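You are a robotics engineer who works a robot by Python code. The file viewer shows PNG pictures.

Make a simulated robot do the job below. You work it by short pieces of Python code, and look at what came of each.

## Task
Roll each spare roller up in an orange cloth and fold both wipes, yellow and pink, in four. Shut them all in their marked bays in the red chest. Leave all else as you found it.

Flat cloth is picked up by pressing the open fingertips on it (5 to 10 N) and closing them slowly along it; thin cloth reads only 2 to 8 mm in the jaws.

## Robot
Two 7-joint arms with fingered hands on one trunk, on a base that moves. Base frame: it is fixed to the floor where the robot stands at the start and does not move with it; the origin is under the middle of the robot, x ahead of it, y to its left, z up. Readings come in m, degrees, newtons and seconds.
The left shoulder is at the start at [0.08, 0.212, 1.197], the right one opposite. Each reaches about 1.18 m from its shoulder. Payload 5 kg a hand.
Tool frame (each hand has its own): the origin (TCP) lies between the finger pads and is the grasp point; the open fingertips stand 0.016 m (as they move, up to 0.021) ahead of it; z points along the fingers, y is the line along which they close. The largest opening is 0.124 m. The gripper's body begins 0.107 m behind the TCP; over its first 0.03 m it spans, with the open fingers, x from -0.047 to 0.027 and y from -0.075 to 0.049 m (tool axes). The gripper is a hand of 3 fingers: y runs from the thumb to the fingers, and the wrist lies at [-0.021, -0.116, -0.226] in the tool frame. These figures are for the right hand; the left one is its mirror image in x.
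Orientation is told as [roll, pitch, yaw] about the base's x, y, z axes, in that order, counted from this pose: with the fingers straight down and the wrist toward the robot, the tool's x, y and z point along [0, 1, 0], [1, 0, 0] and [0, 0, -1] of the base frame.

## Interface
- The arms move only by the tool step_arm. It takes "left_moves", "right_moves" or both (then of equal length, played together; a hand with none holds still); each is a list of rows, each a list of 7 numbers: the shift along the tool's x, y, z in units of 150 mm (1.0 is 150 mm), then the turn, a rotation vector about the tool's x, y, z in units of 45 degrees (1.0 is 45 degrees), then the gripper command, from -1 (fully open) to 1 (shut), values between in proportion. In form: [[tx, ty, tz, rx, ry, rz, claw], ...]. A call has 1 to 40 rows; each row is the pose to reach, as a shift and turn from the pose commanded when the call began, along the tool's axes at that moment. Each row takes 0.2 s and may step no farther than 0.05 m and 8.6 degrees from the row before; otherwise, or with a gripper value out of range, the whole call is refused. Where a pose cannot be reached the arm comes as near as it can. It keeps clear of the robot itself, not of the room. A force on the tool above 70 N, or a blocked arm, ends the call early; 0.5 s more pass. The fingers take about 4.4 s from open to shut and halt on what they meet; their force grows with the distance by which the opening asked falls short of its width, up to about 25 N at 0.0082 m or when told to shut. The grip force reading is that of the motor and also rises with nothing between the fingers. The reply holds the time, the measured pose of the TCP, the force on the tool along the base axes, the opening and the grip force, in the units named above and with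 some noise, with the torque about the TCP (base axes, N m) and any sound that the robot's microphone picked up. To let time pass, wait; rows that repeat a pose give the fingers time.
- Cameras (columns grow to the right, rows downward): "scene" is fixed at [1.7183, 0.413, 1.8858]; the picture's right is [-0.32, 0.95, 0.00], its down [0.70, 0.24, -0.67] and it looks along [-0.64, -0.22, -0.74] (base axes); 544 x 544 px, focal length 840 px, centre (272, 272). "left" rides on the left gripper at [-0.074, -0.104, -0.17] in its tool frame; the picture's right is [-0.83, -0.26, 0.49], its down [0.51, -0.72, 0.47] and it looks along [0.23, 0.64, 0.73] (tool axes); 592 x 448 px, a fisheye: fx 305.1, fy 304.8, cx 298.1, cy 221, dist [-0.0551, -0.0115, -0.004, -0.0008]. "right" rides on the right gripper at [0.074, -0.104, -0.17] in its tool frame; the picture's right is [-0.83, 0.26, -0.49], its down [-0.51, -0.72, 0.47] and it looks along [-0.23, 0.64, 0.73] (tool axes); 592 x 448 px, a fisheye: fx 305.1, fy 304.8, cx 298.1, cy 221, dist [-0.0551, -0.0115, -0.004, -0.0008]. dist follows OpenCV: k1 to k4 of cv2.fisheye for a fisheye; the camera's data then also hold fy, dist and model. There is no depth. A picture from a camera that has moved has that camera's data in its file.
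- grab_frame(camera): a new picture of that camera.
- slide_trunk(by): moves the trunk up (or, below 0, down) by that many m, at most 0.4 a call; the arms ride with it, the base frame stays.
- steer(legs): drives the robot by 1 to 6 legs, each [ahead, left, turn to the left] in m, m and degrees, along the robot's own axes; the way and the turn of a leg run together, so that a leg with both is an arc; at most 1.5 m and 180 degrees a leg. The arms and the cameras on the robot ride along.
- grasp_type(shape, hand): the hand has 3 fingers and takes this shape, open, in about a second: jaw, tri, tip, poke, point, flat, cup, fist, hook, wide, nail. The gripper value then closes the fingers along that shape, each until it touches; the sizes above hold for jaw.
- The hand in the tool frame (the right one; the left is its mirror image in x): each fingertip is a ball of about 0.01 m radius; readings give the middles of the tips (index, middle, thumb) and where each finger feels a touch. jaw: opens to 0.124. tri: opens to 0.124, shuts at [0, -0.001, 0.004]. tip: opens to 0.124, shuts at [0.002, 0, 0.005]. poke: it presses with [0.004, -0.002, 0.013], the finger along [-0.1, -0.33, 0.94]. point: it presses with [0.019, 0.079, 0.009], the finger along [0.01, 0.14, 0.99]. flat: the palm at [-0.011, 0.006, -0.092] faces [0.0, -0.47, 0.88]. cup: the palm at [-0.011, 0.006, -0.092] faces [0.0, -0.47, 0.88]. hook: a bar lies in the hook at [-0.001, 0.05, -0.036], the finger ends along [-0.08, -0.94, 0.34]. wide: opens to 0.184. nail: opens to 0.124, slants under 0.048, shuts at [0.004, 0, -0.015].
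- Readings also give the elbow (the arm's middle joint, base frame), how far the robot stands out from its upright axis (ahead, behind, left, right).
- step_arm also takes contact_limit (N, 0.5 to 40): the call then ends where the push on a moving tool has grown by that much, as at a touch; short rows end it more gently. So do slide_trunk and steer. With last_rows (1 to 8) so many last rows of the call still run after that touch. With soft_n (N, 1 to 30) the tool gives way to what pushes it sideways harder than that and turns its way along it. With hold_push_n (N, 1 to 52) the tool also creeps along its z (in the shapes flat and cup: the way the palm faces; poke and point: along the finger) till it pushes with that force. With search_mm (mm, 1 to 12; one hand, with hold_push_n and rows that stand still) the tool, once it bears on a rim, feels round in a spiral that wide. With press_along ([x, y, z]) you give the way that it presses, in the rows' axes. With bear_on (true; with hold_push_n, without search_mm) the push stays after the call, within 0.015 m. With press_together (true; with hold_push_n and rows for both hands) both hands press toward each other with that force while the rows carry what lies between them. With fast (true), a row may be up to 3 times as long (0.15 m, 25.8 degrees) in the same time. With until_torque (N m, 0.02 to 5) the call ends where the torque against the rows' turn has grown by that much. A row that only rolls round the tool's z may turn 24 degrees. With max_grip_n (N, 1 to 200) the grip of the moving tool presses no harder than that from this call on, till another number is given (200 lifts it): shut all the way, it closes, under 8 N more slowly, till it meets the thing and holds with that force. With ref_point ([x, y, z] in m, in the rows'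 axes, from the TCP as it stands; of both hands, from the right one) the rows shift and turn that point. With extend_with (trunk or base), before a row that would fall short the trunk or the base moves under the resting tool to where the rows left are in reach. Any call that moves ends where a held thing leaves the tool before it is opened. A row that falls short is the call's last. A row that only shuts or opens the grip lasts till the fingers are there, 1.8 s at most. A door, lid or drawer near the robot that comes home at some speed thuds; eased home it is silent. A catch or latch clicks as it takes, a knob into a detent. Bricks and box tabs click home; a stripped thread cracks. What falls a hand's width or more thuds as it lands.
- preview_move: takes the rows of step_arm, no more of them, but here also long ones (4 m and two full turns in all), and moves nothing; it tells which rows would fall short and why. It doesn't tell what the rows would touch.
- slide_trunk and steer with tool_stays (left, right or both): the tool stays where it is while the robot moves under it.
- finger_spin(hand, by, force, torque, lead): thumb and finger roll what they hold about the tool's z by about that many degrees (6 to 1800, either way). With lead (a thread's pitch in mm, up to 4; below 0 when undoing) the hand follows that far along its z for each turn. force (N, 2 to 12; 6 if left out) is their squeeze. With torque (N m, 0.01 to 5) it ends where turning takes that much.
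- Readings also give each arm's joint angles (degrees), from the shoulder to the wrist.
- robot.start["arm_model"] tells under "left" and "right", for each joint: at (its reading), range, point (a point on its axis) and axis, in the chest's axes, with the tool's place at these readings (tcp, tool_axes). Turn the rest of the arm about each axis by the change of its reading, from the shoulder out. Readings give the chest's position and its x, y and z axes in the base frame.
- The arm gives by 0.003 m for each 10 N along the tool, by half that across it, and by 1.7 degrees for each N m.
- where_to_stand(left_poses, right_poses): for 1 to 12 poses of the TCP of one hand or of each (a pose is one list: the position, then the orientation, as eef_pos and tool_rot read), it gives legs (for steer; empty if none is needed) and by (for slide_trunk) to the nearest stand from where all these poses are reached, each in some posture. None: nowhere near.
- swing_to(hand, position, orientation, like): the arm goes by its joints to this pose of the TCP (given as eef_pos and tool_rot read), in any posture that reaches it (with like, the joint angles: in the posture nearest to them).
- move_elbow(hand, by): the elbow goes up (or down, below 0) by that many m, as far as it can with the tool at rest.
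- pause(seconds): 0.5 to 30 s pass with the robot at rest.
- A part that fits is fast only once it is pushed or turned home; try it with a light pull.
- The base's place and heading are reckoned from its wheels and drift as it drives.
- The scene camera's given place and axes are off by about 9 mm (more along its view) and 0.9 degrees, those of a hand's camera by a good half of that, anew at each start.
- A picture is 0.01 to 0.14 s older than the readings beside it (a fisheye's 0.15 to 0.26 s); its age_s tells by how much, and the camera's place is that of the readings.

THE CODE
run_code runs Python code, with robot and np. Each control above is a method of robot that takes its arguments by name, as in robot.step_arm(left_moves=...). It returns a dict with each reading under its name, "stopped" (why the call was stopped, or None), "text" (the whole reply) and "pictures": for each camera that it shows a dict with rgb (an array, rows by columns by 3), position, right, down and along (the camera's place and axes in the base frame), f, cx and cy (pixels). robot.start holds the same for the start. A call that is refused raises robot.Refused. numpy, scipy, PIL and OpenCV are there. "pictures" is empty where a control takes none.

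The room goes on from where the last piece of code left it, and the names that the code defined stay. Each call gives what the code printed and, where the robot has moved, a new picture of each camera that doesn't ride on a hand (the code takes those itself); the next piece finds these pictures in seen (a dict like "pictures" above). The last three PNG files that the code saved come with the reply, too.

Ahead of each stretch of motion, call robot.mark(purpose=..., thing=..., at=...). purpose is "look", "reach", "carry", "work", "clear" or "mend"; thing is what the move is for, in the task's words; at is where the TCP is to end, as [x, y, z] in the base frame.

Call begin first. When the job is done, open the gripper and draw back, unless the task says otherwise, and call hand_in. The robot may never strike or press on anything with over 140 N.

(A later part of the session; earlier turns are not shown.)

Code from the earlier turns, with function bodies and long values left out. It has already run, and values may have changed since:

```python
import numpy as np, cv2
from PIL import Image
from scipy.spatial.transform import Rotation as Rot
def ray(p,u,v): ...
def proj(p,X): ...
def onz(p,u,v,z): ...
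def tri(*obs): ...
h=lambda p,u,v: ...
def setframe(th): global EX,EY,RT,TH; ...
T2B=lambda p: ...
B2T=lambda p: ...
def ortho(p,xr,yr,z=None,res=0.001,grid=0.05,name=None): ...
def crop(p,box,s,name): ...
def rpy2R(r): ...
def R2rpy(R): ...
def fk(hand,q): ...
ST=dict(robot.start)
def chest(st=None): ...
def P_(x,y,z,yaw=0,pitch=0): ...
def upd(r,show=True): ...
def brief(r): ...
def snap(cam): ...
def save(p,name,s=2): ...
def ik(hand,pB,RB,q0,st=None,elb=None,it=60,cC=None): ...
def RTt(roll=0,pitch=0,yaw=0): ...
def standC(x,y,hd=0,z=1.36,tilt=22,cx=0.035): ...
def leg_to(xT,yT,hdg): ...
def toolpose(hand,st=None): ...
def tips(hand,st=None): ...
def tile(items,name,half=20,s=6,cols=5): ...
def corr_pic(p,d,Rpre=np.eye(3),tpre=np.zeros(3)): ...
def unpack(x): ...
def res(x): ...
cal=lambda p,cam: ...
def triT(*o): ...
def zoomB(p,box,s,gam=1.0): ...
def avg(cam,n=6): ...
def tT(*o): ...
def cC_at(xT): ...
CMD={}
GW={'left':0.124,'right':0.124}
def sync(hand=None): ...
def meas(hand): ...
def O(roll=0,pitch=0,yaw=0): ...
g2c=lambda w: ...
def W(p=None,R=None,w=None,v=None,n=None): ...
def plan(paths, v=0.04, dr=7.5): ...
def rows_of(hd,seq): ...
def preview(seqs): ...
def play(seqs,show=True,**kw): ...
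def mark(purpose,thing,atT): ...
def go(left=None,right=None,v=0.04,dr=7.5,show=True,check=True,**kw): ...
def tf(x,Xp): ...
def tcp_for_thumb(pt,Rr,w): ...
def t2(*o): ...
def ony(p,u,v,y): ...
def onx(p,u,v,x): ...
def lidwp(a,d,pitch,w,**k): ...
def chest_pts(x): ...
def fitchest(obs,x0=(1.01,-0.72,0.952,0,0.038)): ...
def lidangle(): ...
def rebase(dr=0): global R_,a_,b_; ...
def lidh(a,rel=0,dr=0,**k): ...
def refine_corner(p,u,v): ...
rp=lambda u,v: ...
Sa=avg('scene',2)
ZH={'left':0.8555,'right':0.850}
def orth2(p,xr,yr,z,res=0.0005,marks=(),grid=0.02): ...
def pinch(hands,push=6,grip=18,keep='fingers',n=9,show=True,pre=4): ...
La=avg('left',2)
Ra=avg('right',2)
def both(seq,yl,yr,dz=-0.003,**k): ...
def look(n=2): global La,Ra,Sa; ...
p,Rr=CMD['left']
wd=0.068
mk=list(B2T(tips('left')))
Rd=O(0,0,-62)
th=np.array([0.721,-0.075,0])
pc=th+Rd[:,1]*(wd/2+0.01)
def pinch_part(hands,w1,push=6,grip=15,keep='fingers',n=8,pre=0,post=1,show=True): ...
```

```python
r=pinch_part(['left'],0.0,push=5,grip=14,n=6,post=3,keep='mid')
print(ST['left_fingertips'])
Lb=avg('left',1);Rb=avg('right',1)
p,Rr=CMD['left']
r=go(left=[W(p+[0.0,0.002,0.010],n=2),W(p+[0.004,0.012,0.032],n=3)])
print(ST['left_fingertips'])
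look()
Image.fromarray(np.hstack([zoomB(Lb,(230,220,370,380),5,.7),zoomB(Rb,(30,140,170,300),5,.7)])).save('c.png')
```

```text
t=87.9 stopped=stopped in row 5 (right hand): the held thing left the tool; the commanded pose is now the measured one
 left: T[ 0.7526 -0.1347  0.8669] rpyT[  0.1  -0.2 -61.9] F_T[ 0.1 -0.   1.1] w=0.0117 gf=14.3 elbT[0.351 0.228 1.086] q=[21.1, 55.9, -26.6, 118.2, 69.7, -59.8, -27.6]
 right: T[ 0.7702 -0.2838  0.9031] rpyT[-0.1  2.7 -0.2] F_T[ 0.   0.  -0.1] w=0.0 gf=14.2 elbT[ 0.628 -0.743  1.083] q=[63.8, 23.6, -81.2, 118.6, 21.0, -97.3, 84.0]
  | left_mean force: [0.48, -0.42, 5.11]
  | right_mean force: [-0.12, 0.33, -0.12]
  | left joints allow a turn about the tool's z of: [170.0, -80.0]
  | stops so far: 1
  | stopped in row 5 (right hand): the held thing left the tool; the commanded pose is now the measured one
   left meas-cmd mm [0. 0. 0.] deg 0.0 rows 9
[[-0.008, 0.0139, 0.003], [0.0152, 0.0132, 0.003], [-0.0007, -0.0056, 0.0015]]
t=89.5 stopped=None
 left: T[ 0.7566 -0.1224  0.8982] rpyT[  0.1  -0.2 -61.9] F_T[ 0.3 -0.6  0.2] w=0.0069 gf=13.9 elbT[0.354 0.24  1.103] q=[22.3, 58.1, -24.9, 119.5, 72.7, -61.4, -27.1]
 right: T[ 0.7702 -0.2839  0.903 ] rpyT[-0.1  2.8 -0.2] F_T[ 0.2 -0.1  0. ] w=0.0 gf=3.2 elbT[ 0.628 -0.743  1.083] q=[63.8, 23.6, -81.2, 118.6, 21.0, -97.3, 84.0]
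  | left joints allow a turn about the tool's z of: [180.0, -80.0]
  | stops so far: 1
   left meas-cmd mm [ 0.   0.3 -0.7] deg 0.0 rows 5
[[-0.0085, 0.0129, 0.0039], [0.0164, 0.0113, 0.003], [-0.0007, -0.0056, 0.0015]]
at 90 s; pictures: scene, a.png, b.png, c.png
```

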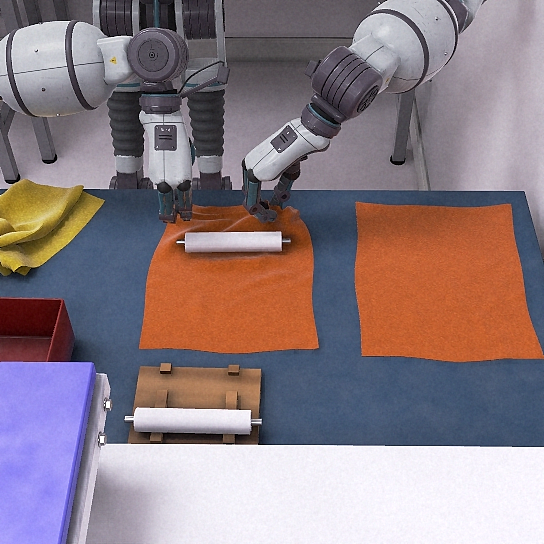

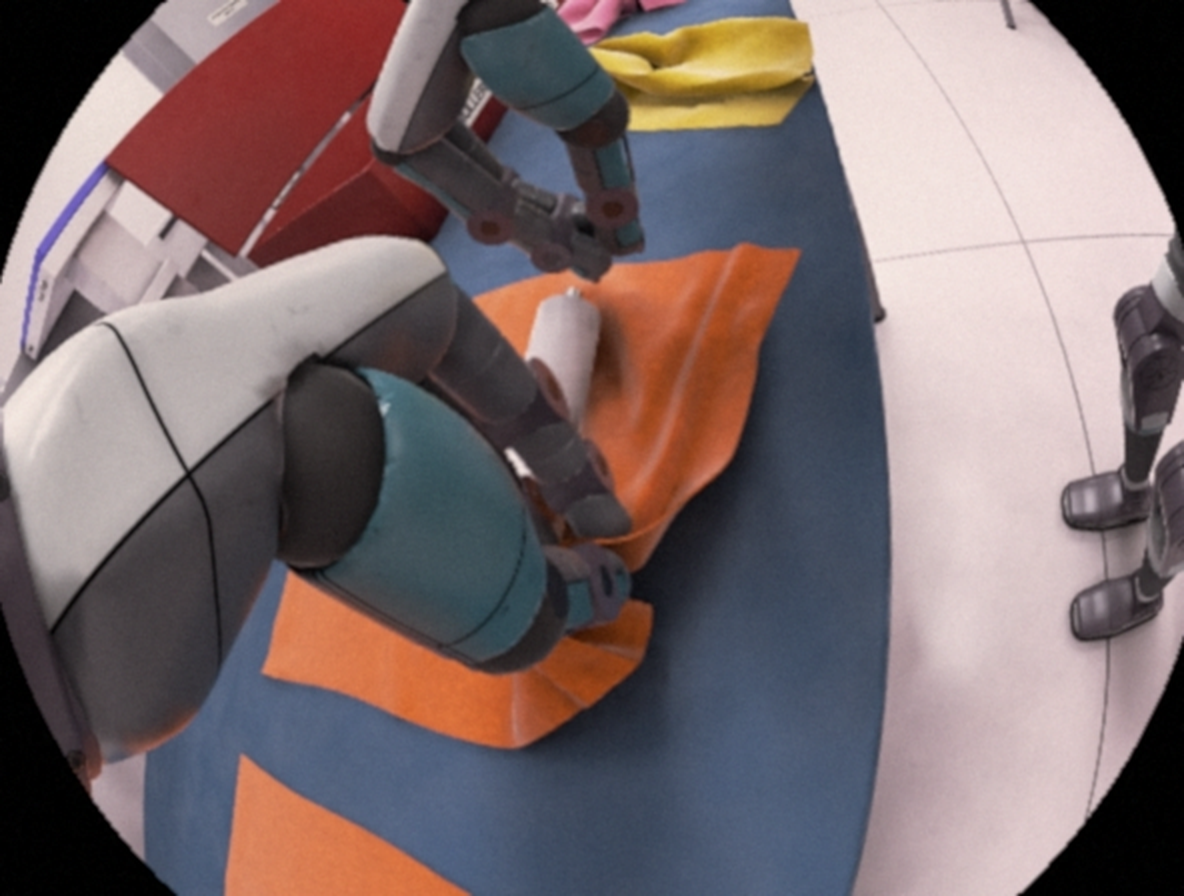

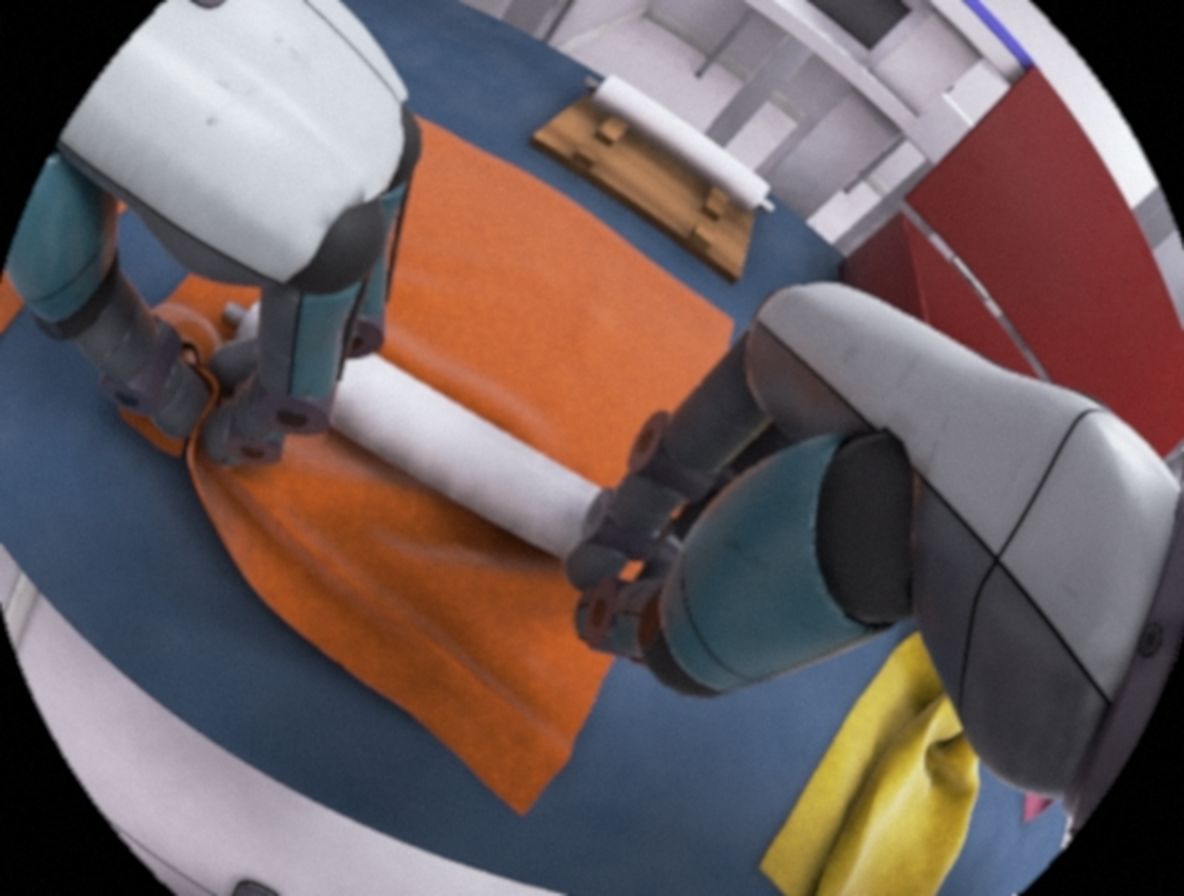

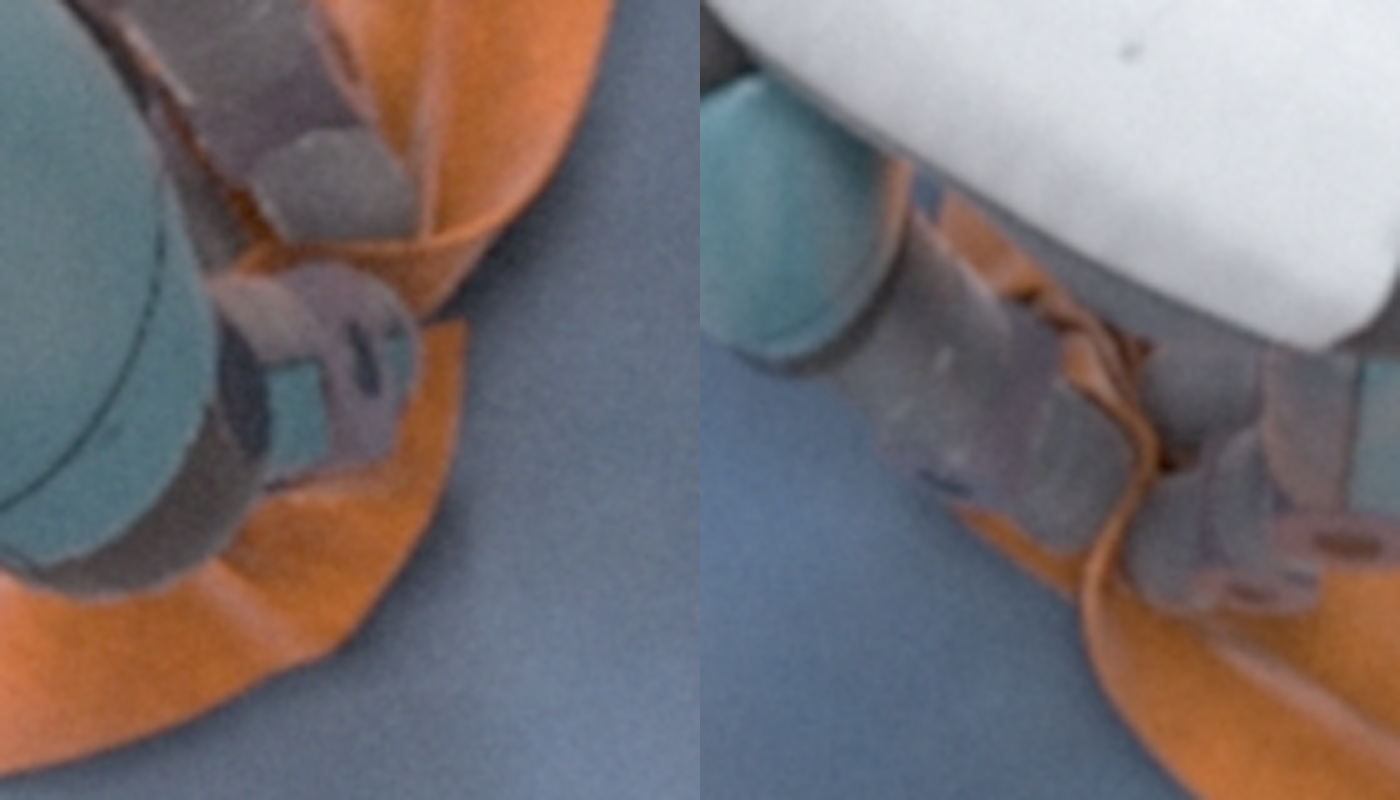

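```python
mk=list(B2T(tips('left')))+list(B2T(tips('right')))
Image.fromarray(np.vstack([orth2(La,(0.66,0.86),(-0.36,-0.02),ZH['left'],marks=mk),orth2(Ra,(0.66,0.86),(-0.36,-0.02),ZH['right'],marks=mk),orth2(Sa,(0.66,0.86),(-0.36,-0.02),0.856,marks=mk)])).save('a.png')
```

```text
at 90 s; pictures: a.png
```

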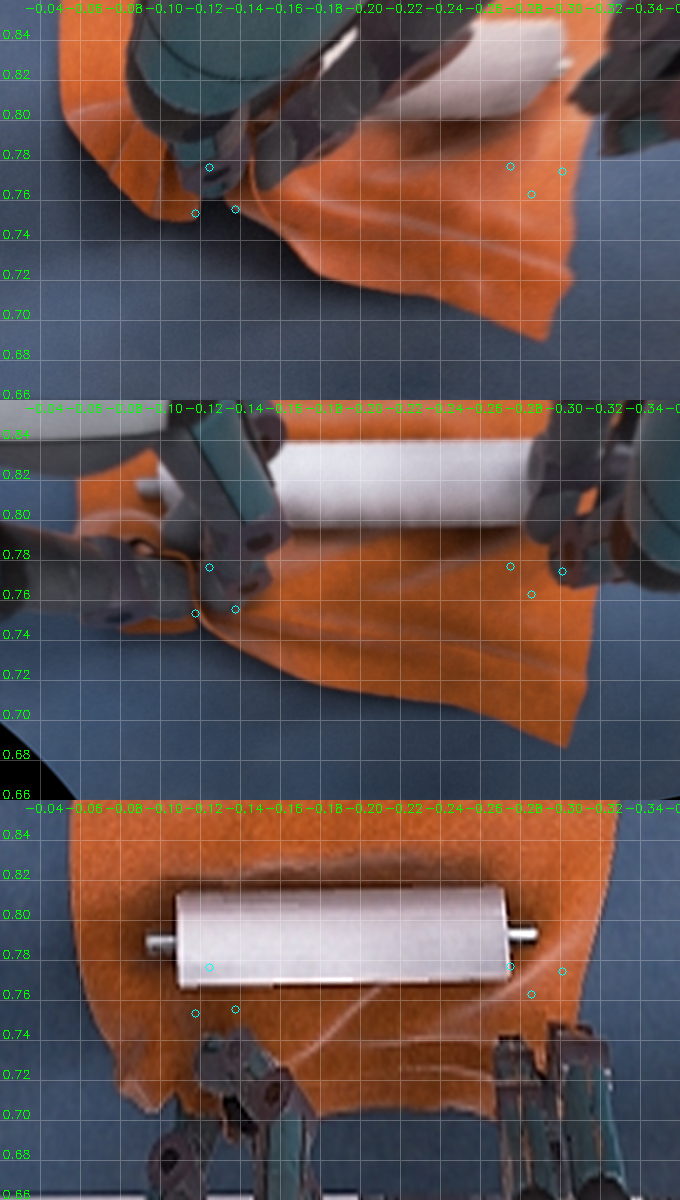

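```python
Rd=O(0,0,14);wd=0.061;th=np.array([0.698,-0.287,0]);pc=th+Rd[:,1]*(wd/2+0.01)
mark('mend','near edge of the first orange cloth',pc+[0.028,0,0.865])
r=go(right=[W((0.75,-0.281,0.90),O(0,0,7),0.035,n=6),W((pc[0],pc[1],0.880),Rd,wd,n=5),W((pc[0],pc[1],0.868),n=2)],show=False)
print(B2T(tips('right')))
r=pinch_part(['right'],0.0,push=6,grip=14,n=15,pre=4,post=3)
print(ST['right_fingertips'])
look()
```

```text
[[ 0.7749 -0.26    0.8626]
 [ 0.7797 -0.2835  0.8631]
 [ 0.6981 -0.2872  0.8648]]
t=97.7 stopped=None
 left: T[ 0.7562 -0.1226  0.8987] rpyT[  0.2  -0.2 -61.9] F_T[ 0.  -0.6  0.2] w=0.0069 gf=14.4 elbT[0.354 0.24  1.103] q=[22.3, 58.0, -24.9, 119.4, 72.7, -61.4, -27.1]
 right: T[ 0.767  -0.2702  0.8633] rpyT[ 0.1 -0.2 14.1] F_T[-1.  -1.5  7.6] w=0.0111 gf=13.6 elbT[ 0.616 -0.761  1.08 ] q=[63.0, 25.9, -85.6, 117.1, 17.1, -83.5, 74.9]
  | left_mean force: [0.31, -0.39, 0.09]
  | right_mean force: [-0.53, -1.15, 6.44]
  | right_touch: [-, [-0.0076, 0.042, -0.0137], -]
  | right joints allow a turn about the tool's z of: [40.0, -250.0]
  | stops so far: 1
   right meas-cmd mm [0. 0. 0.] deg 0.0 rows 22
[[0.0089, 0.0108, 0.0026], [-0.0156, 0.012, 0.003], [0.0015, -0.0081, 0.001]]
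at 98 s; pictures: scene, a.png, b.png
```

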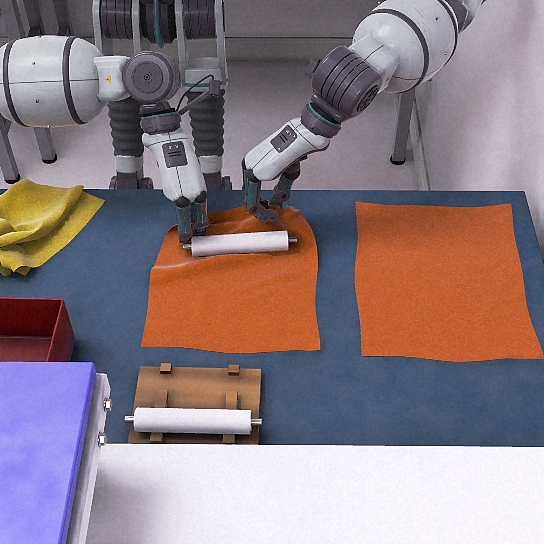

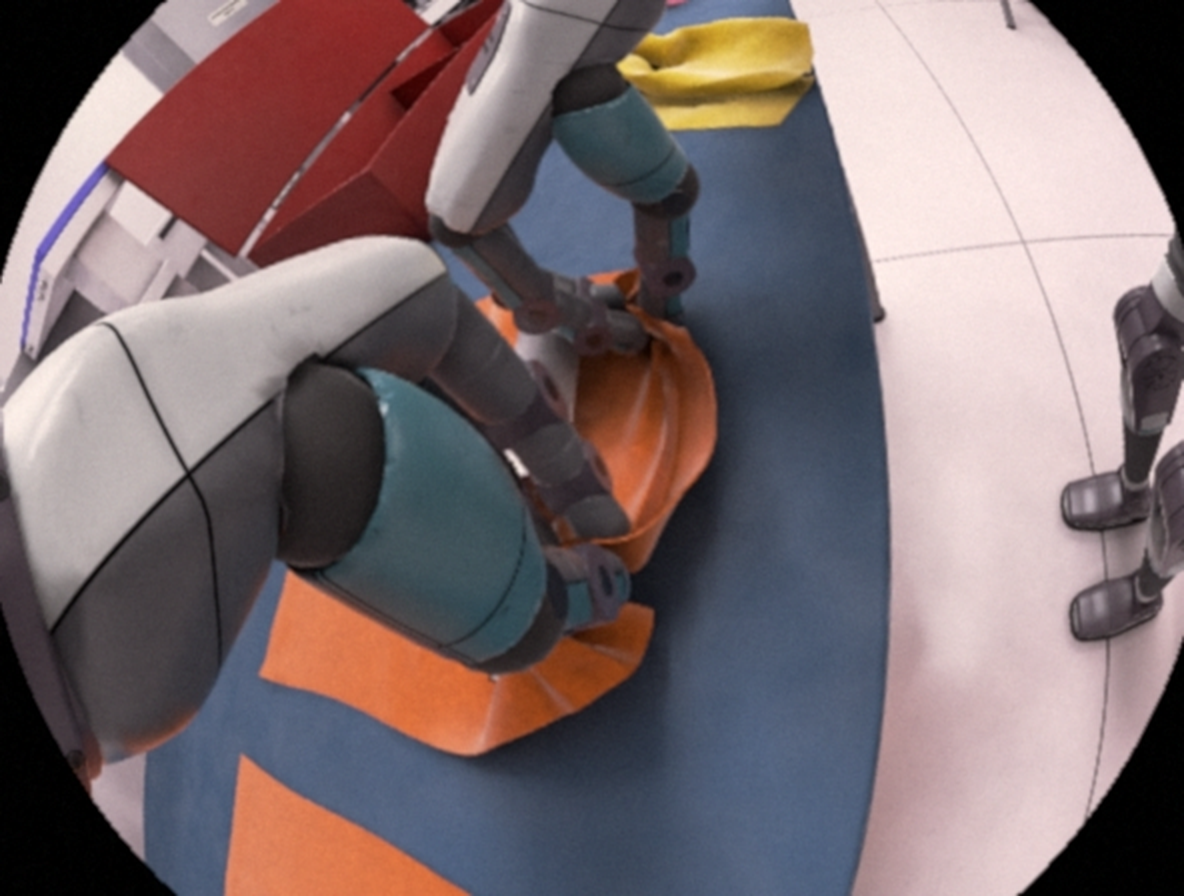

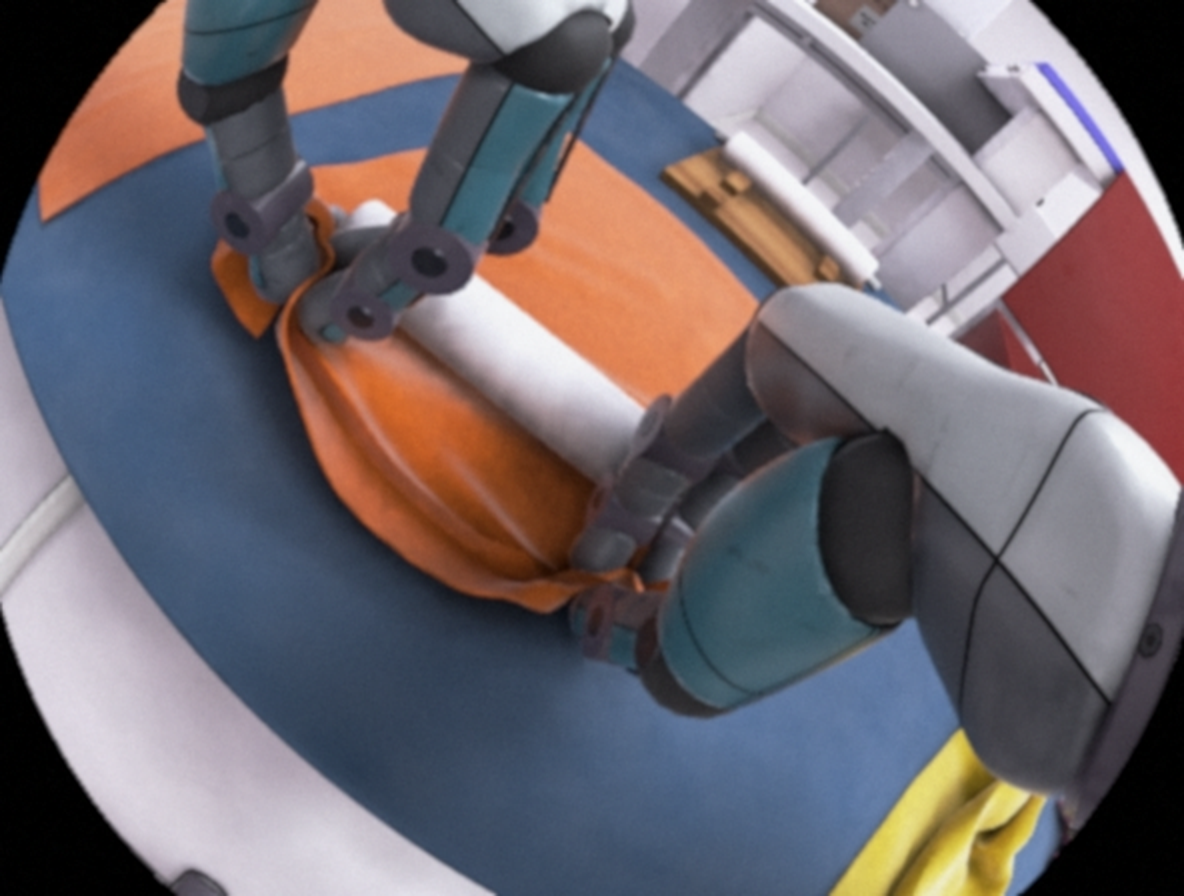

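```python
def Ry(a): return Rot.from_euler('y',a,degrees=True).as_matrix()
def Rx(a): return Rot.from_euler('x',a,degrees=True).as_matrix()
def Rz(a): return Rot.from_euler('z',a,degrees=True).as_matrix()
mark('work','near edge of the first orange cloth',(0.86,-0.108,0.912))
r=go(left=[W((0.757,-0.120,0.899),n=2),W((0.765,-0.112,0.908),O(0,0,-58),n=2.5),W((0.79,-0.108,0.921),Ry(4)@O(0,0,-52),n=2.5),W((0.822,-0.108,0.922),Ry(12)@O(0,0,-48),n=2.5),W((0.855,-0.108,0.916),Ry(18)@O(0,0,-45),n=2.5)],
     right=[W((0.763,-0.272,0.878),n=2),W((0.768,-0.274,0.902),O(0,0,12),n=2.5),W((0.793,-0.275,0.917),Ry(4)@O(0,0,12),n=2.5),W((0.825,-0.275,0.919),Ry(12)@O(0,0,12),n=2.5),W((0.858,-0.275,0.914),Ry(18)@O(0,0,12),n=2.5)])
look()
```

```text
t=101.3 stopped=None
 left: T[ 0.8558 -0.1085  0.9151] rpyT[-12.8  12.6 -46.2] F_T[ 0.2 -0.9  0. ] w=0.0048 gf=14.0 elbT[0.468 0.18  1.081] q=[41.7, 47.5, -31.2, 100.9, 72.2, -80.6, -10.5]
 right: T[ 0.8597 -0.2752  0.9096] rpyT[ 3.9 17.7 12.6] F_T[0.4 0.8 0.6] w=0.0069 gf=6.6 elbT[ 0.66  -0.73   1.122] q=[69.7, 21.8, -74.5, 100.1, 45.8, -84.2, 61.0]
  | left joints allow a turn about the tool's z of: [160.0, -170.0]
  | right joints allow a turn about the tool's z of: [130.0, -210.0]
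  | stops so far: 1
   left meas-cmd mm [ 0.8 -0.5 -0.9] deg 0.2 rows 12
   right meas-cmd mm [ 1.7 -0.2 -4.4] deg 0.1 rows 12
at 101 s; pictures: scene, a.png, b.png
```

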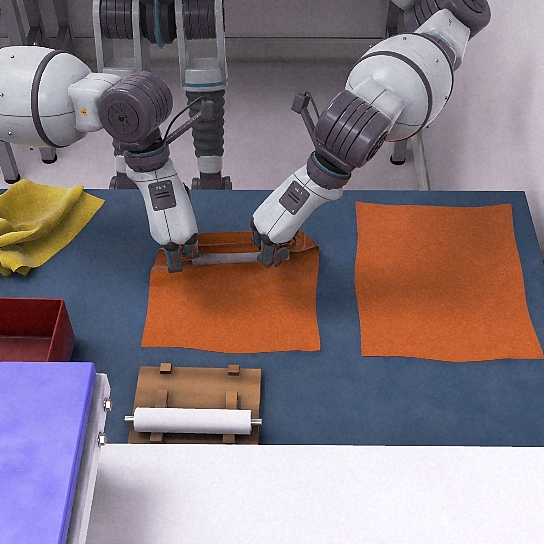

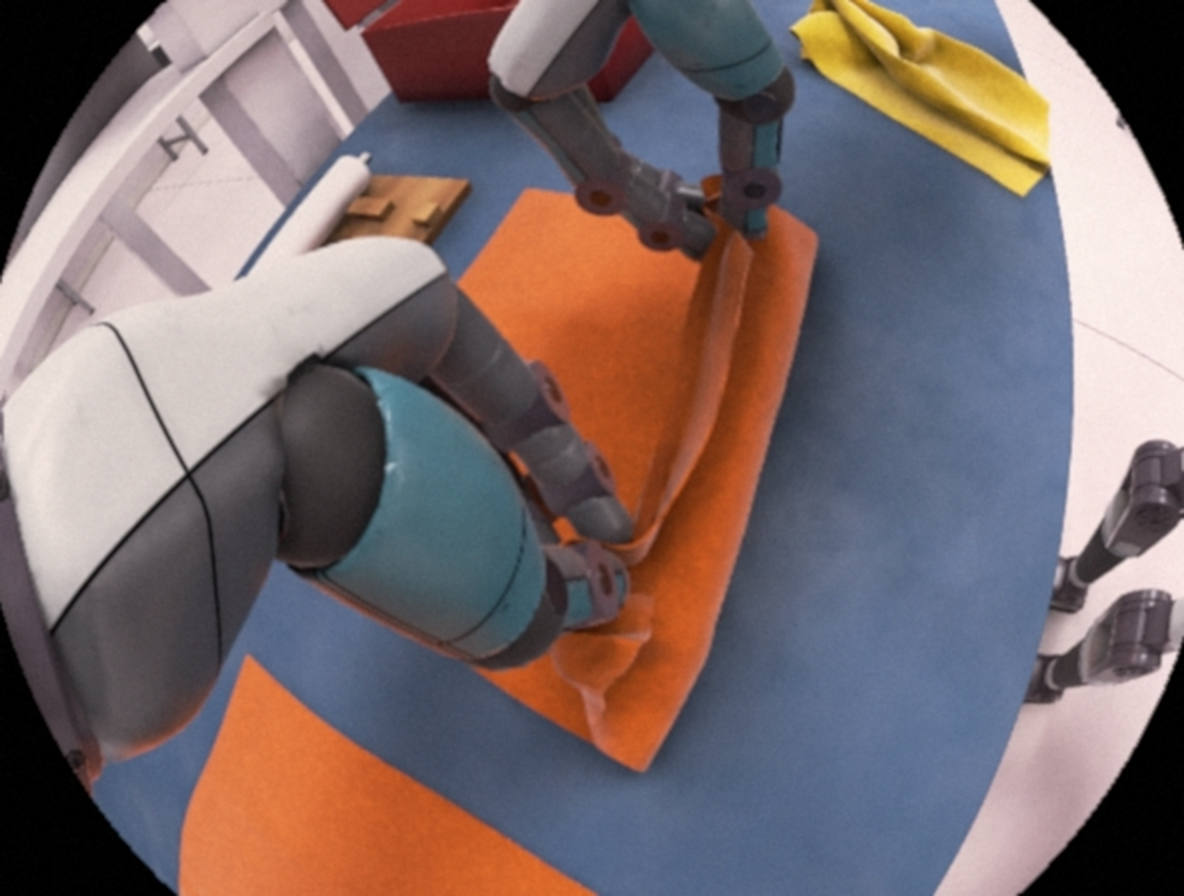

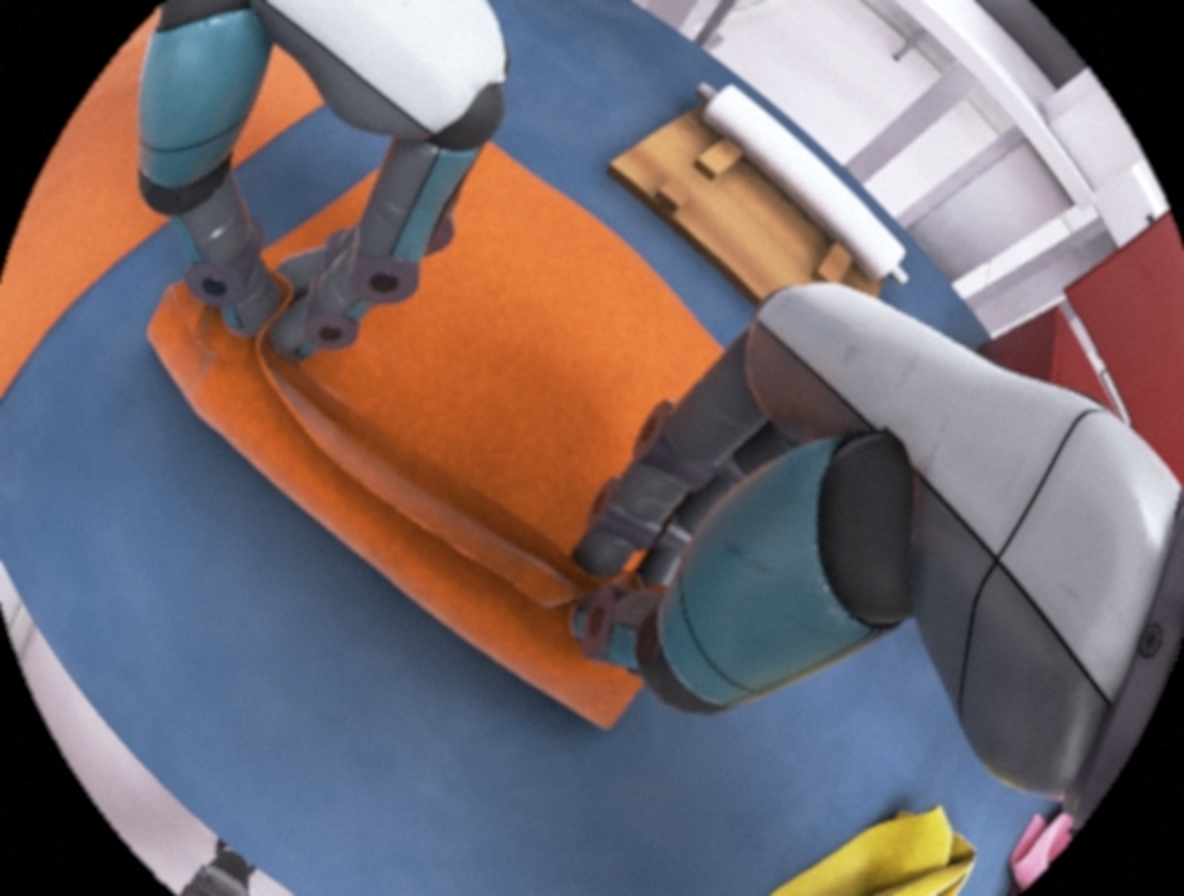

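```python
RLf=Ry(22)@O(0,0,-42);RRf=Ry(24)@O(0,0,10)
mark('work','near edge of the first orange cloth',(0.885,-0.108,0.888))
r=go(left=[W((0.874,-0.108,0.908),n=2),W((0.884,-0.108,0.889),RLf,n=2.5)],right=[W((0.877,-0.275,0.905),n=2),W((0.888,-0.275,0.885),RRf,n=2.5)])
look()
Image.fromarray(zoomB(Sa,(130,200,340,320),6)).save('c.png')
```

```text
t=103.0 stopped=None
 left: T[ 0.8844 -0.1085  0.8878] rpyT[-15.   16.1 -44.2] F_T[ 0.2 -0.6  0.6] w=0.0048 gf=14.7 elbT[0.497 0.155 1.073] q=[45.2, 43.5, -33.7, 92.7, 70.6, -82.5, -10.5]
 right: T[ 0.8892 -0.2753  0.881 ] rpyT[ 4.5 23.6 11. ] F_T[0.5 0.8 0.9] w=0.0069 gf=6.0 elbT[ 0.668 -0.705  1.121] q=[70.1, 18.7, -74.2, 89.7, 51.0, -82.9, 56.8]
  | left joints allow a turn about the tool's z of: [150.0, -80.0]
  | right joints allow a turn about the tool's z of: [130.0, -140.0]
  | stops so far: 1
   left meas-cmd mm [ 0.4 -0.5 -1.2] deg 0.2 rows 5
   right meas-cmd mm [ 1.2 -0.3 -4. ] deg 0.1 rows 5
at 103 s; pictures: scene, a.png, b.png, c.png
```

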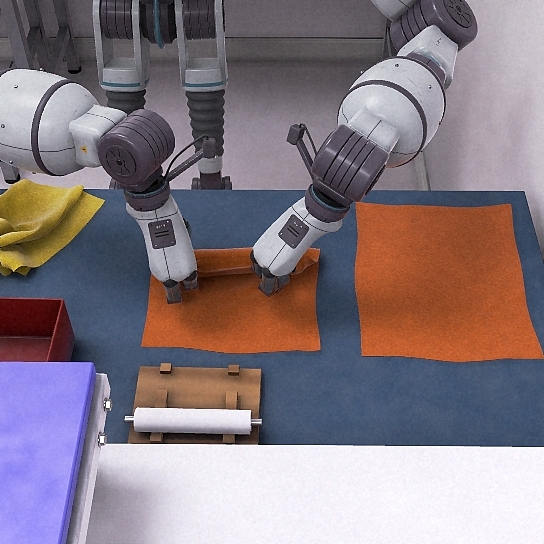

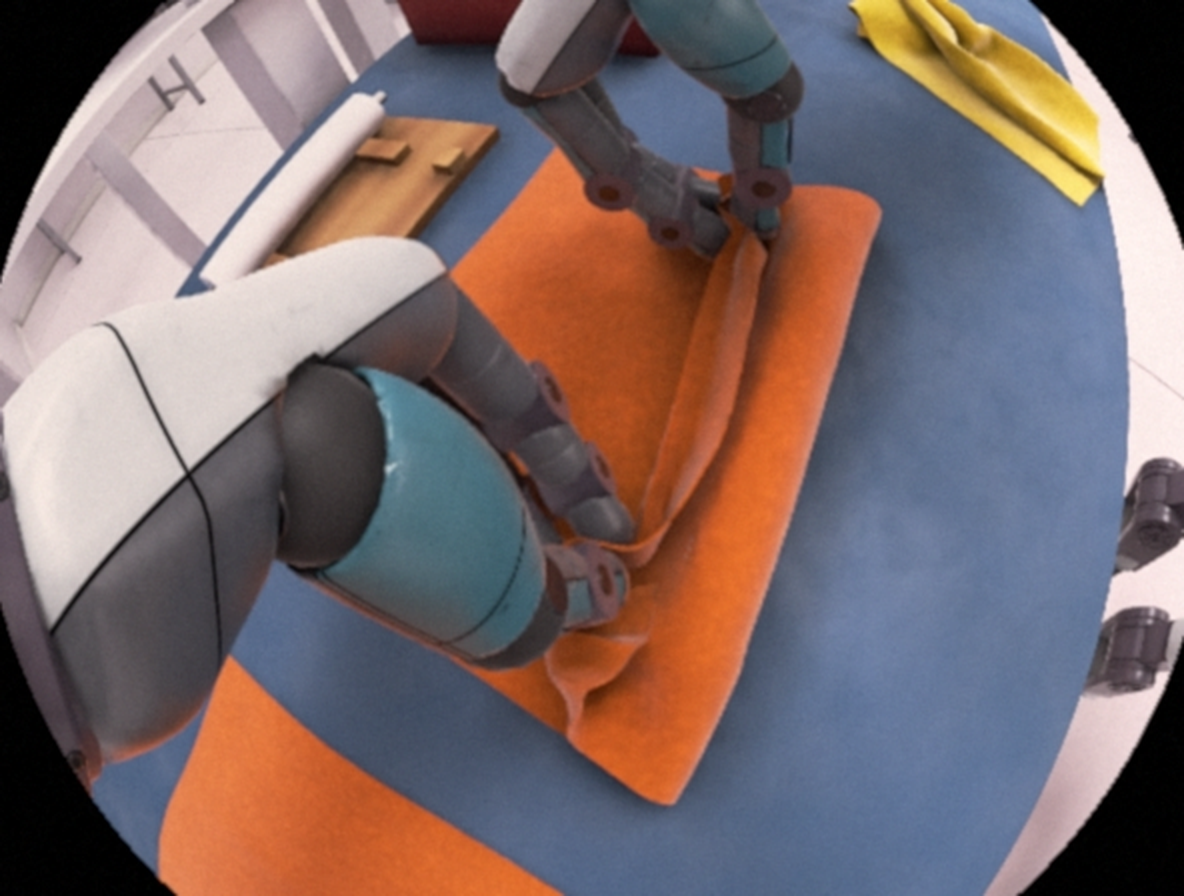

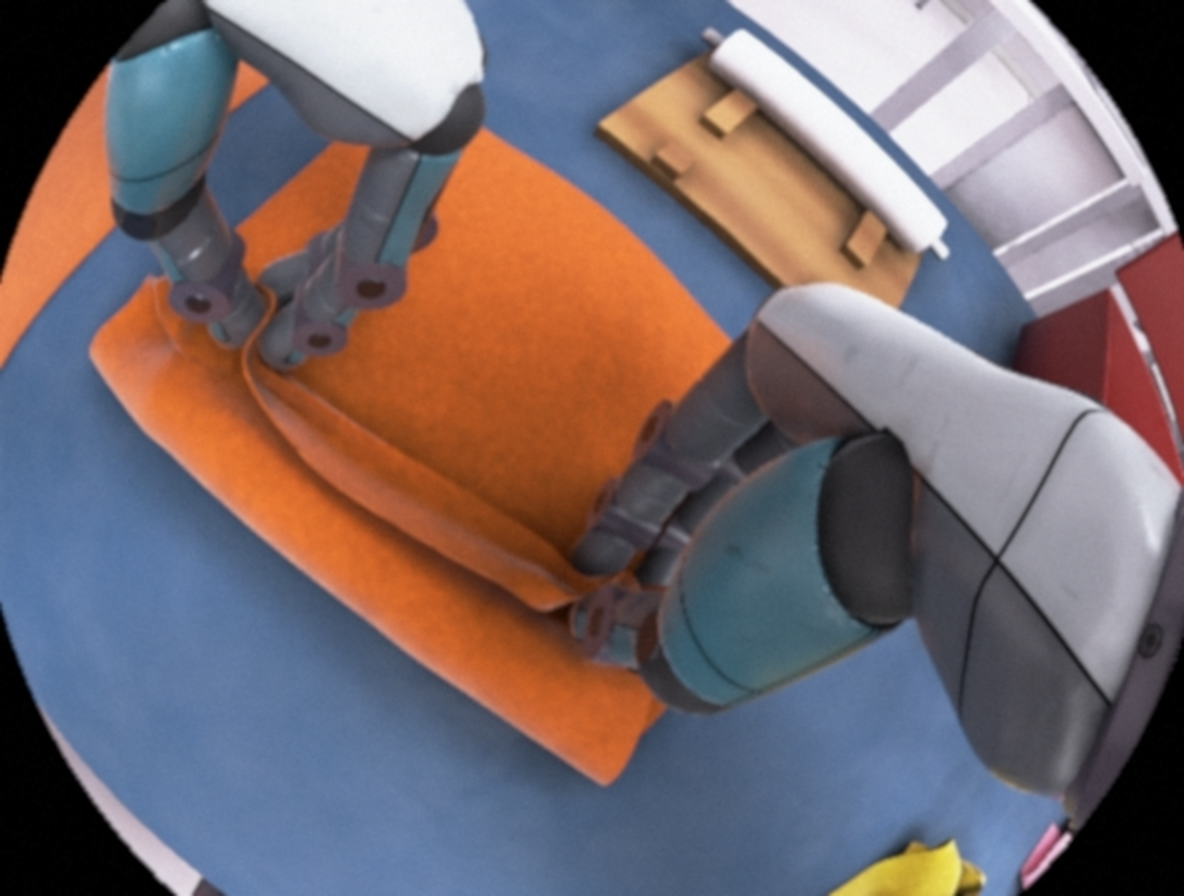

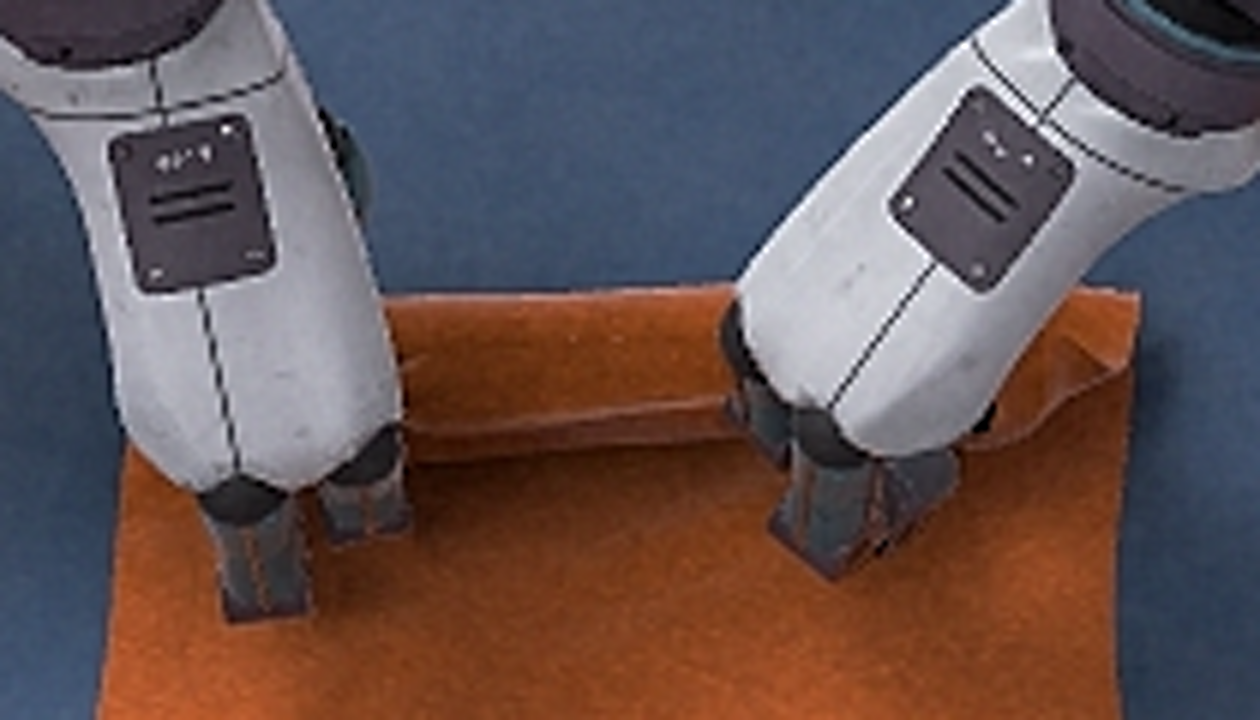

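```python
mark('clear','first orange cloth',(0.88,-0.10,0.95))
pl=CMD['left'][0];pr=CMD['right'][0]
r=go(left=[W(pl+[0.006,-0.003,0.002],w=0.024,n=5),W(pl+[0.012,0,0.03],n=2.5),W((0.87,-0.13,0.965),O(0,-5,-15),n=3)],
     right=[W(pr+[0.008,0.001,0.002],w=0.024,n=5),W(pr+[0.014,-0.005,0.03],n=2.5),W((0.90,-0.375,0.965),O(0,10,25),n=3)])
look()
Image.fromarray(zoomB(Sa,(130,200,340,320),6)).save('c.png')
```

```text
t=106.8 stopped=None
 left: T[ 0.8686 -0.1304  0.9656] rpyT[  0.   -5.  -15.1] F_T[ 0.2 -0.1 -0.2] w=0.0222 gf=0.0 elbT[0.41  0.193 1.062] q=[30.9, 49.1, -25.7, 121.9, 36.4, -70.7, 27.9]
 right: T[ 0.9004 -0.3759  0.962 ] rpyT[-0.1 10.2 25. ] F_T[0.4 0.2 0.4] w=0.024 gf=0.0 elbT[ 0.639 -0.818  1.165] q=[72.9, 33.3, -72.3, 105.8, 48.9, -77.1, 42.9]
  | left joints allow a turn about the tool's z of: [210.0, -120.0]
  | right joints allow a turn about the tool's z of: [130.0, -200.0]
  | stops so far: 1
   left meas-cmd mm [-1.4 -0.4  0.6] deg 0.1 rows 13
   right meas-cmd mm [ 0.4 -0.9 -3. ] deg 0.2 rows 13
at 107 s; pictures: scene, a.png, b.png, c.png
```

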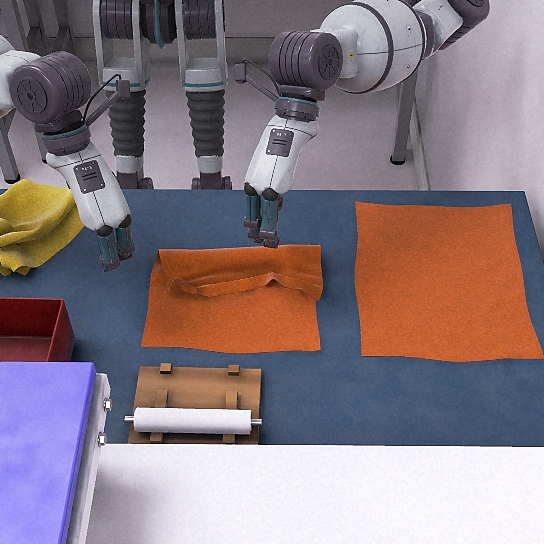

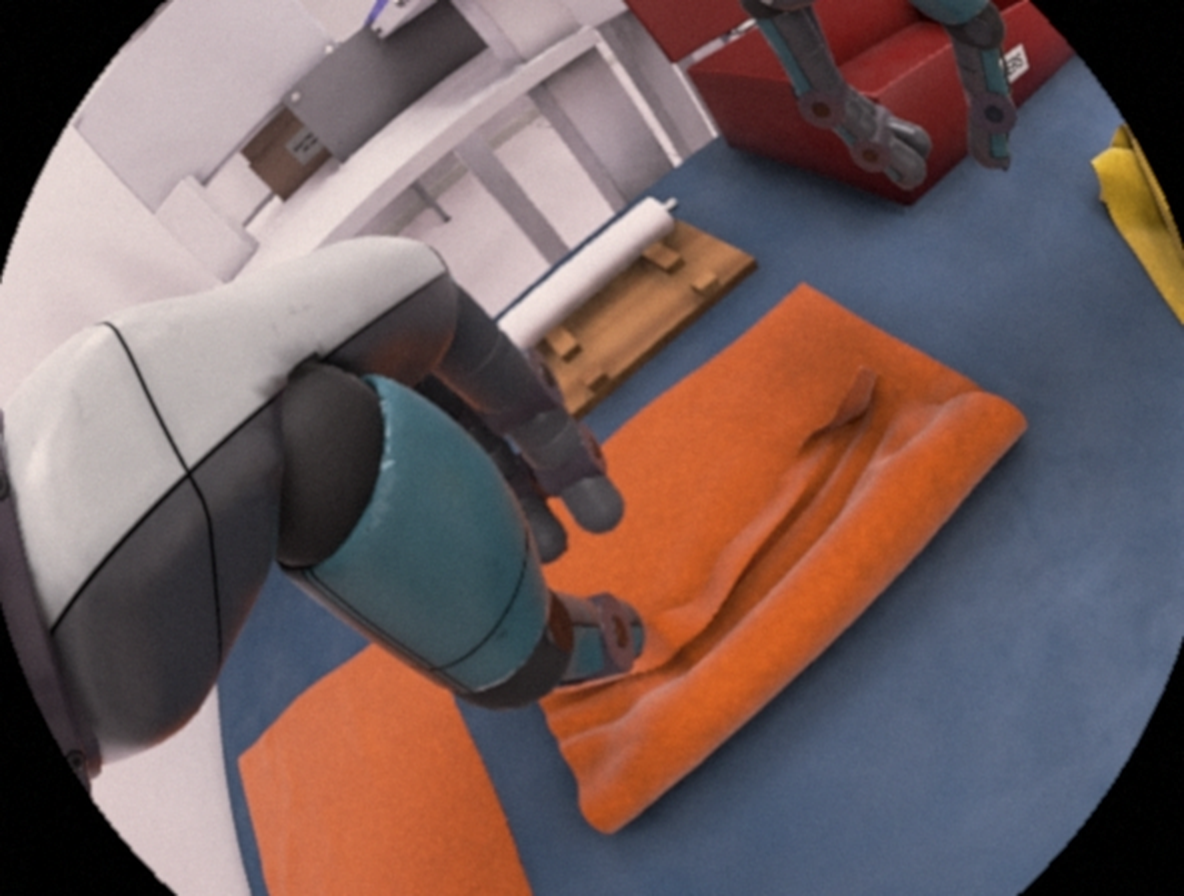

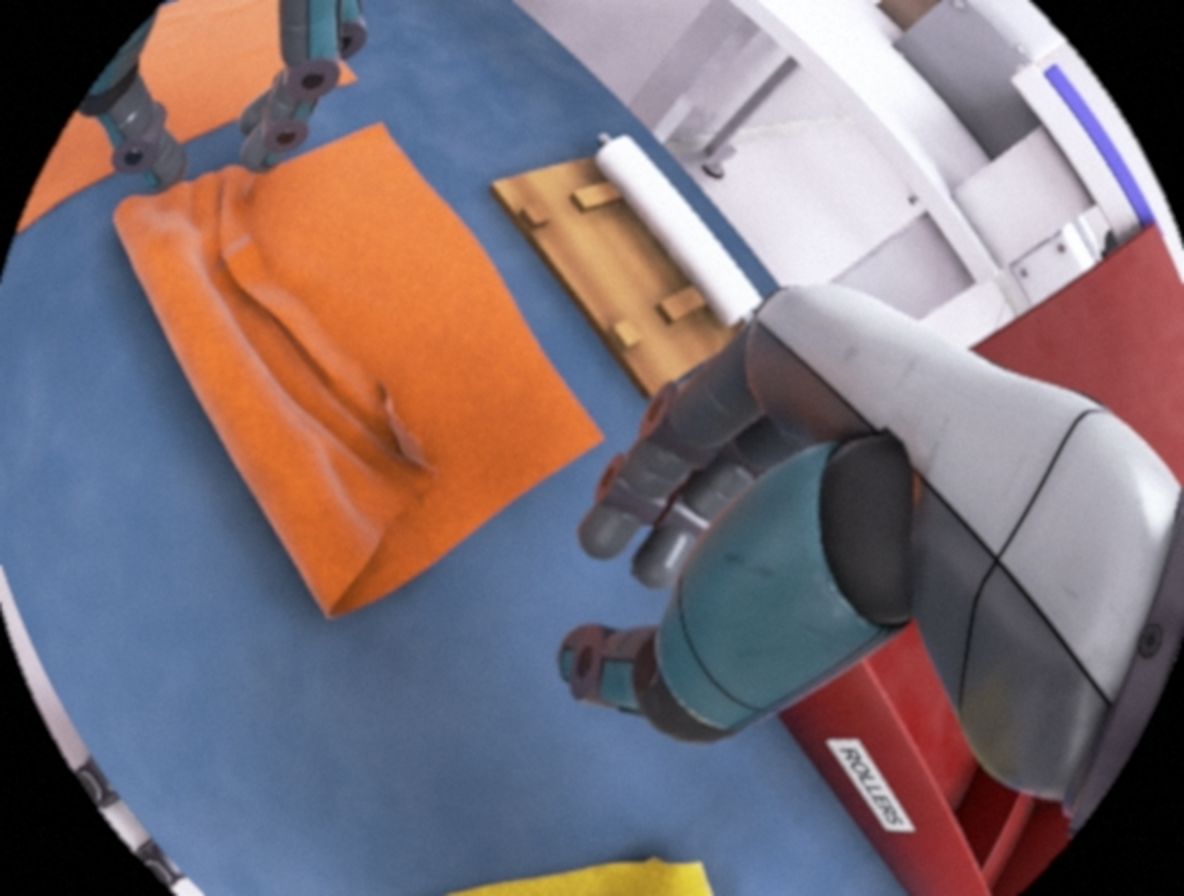

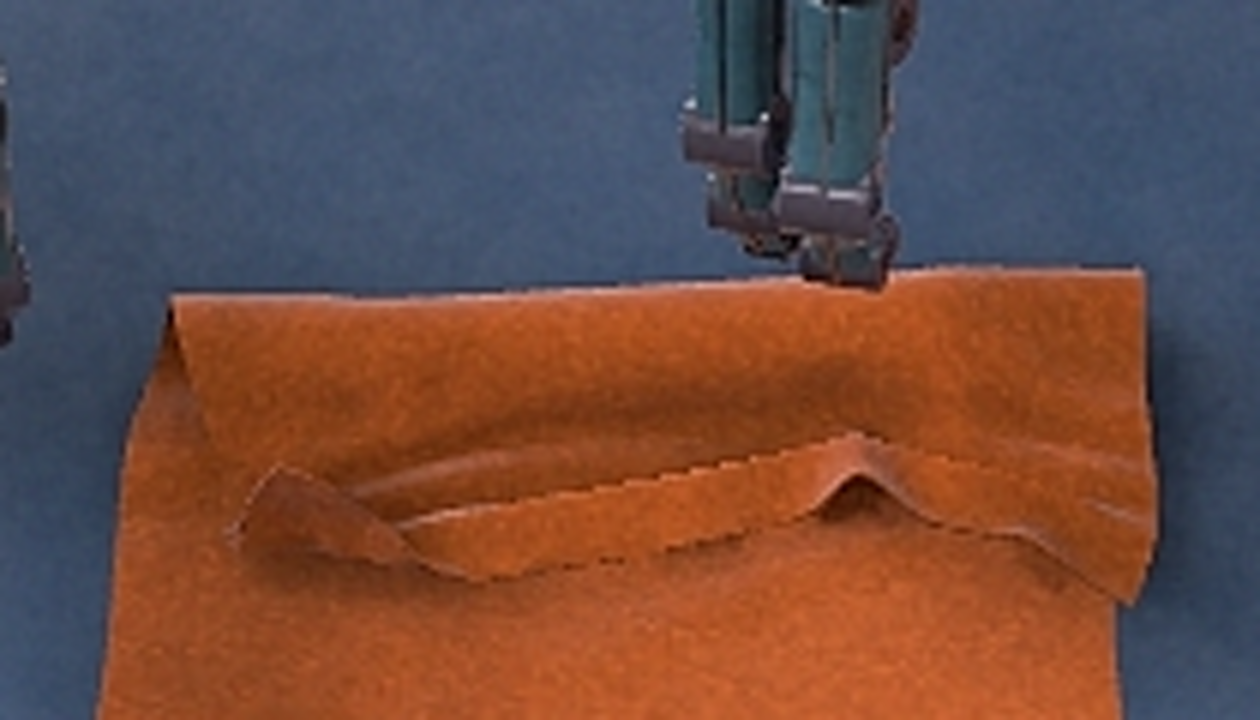

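```python
Image.fromarray(np.vstack([orth2(La,(0.78,1.05),(-0.36,-0.02),0.872,res=0.0007),orth2(Ra,(0.78,1.05),(-0.36,-0.02),0.868,res=0.0007),orth2(Sa,(0.78,1.05),(-0.36,-0.02),0.872,res=0.0007)])).save('c.png')
mark('reach','first roller in its cloth',(0.74,-0.18,0.88))
r=upd(robot.grasp_type(shape='flat',hand='left'));GW['left']=0.124
print(ST['left_fingertips'])
tp=np.array(ST['left_fingertips']);pal=np.array([0.011,0.006,-0.092]);nn=np.array([0,-0.47,0.88]);nn/=np.linalg.norm(nn);ff=np.array([0,0.88,0.47]);ff/=np.linalg.norm(ff)
print((tp-pal)@nn,(tp-pal)@ff)
look()
```

```text
t=107.7 stopped=None
 left: T[ 0.8686 -0.1307  0.9659] rpyT[  0.   -5.  -15.1] F_T[ 0.3 -0.2  0.2] w=0.1191 gf=0.1 elbT[0.411 0.193 1.062] q=[30.9, 49.0, -25.7, 121.9, 36.4, -70.7, 27.9]
 right: T[ 0.9003 -0.3762  0.9622] rpyT[-0.1 10.2 25. ] F_T[0.5 0.2 0.3] w=0.024 gf=0.1 elbT[ 0.639 -0.818  1.165] q=[72.9, 33.3, -72.3, 105.8, 48.9, -77.1, 42.9]
  | stops so far: 1
[[-0.0162, 0.1134, -0.0253], [0.0156, 0.1228, -0.0168], [-0.0561, 0.0667, -0.0565]]
[0.0082 0.0113 0.0027] [0.1262 0.1385 0.0703]
at 108 s; pictures: scene, c.png, a.png, b.png
```

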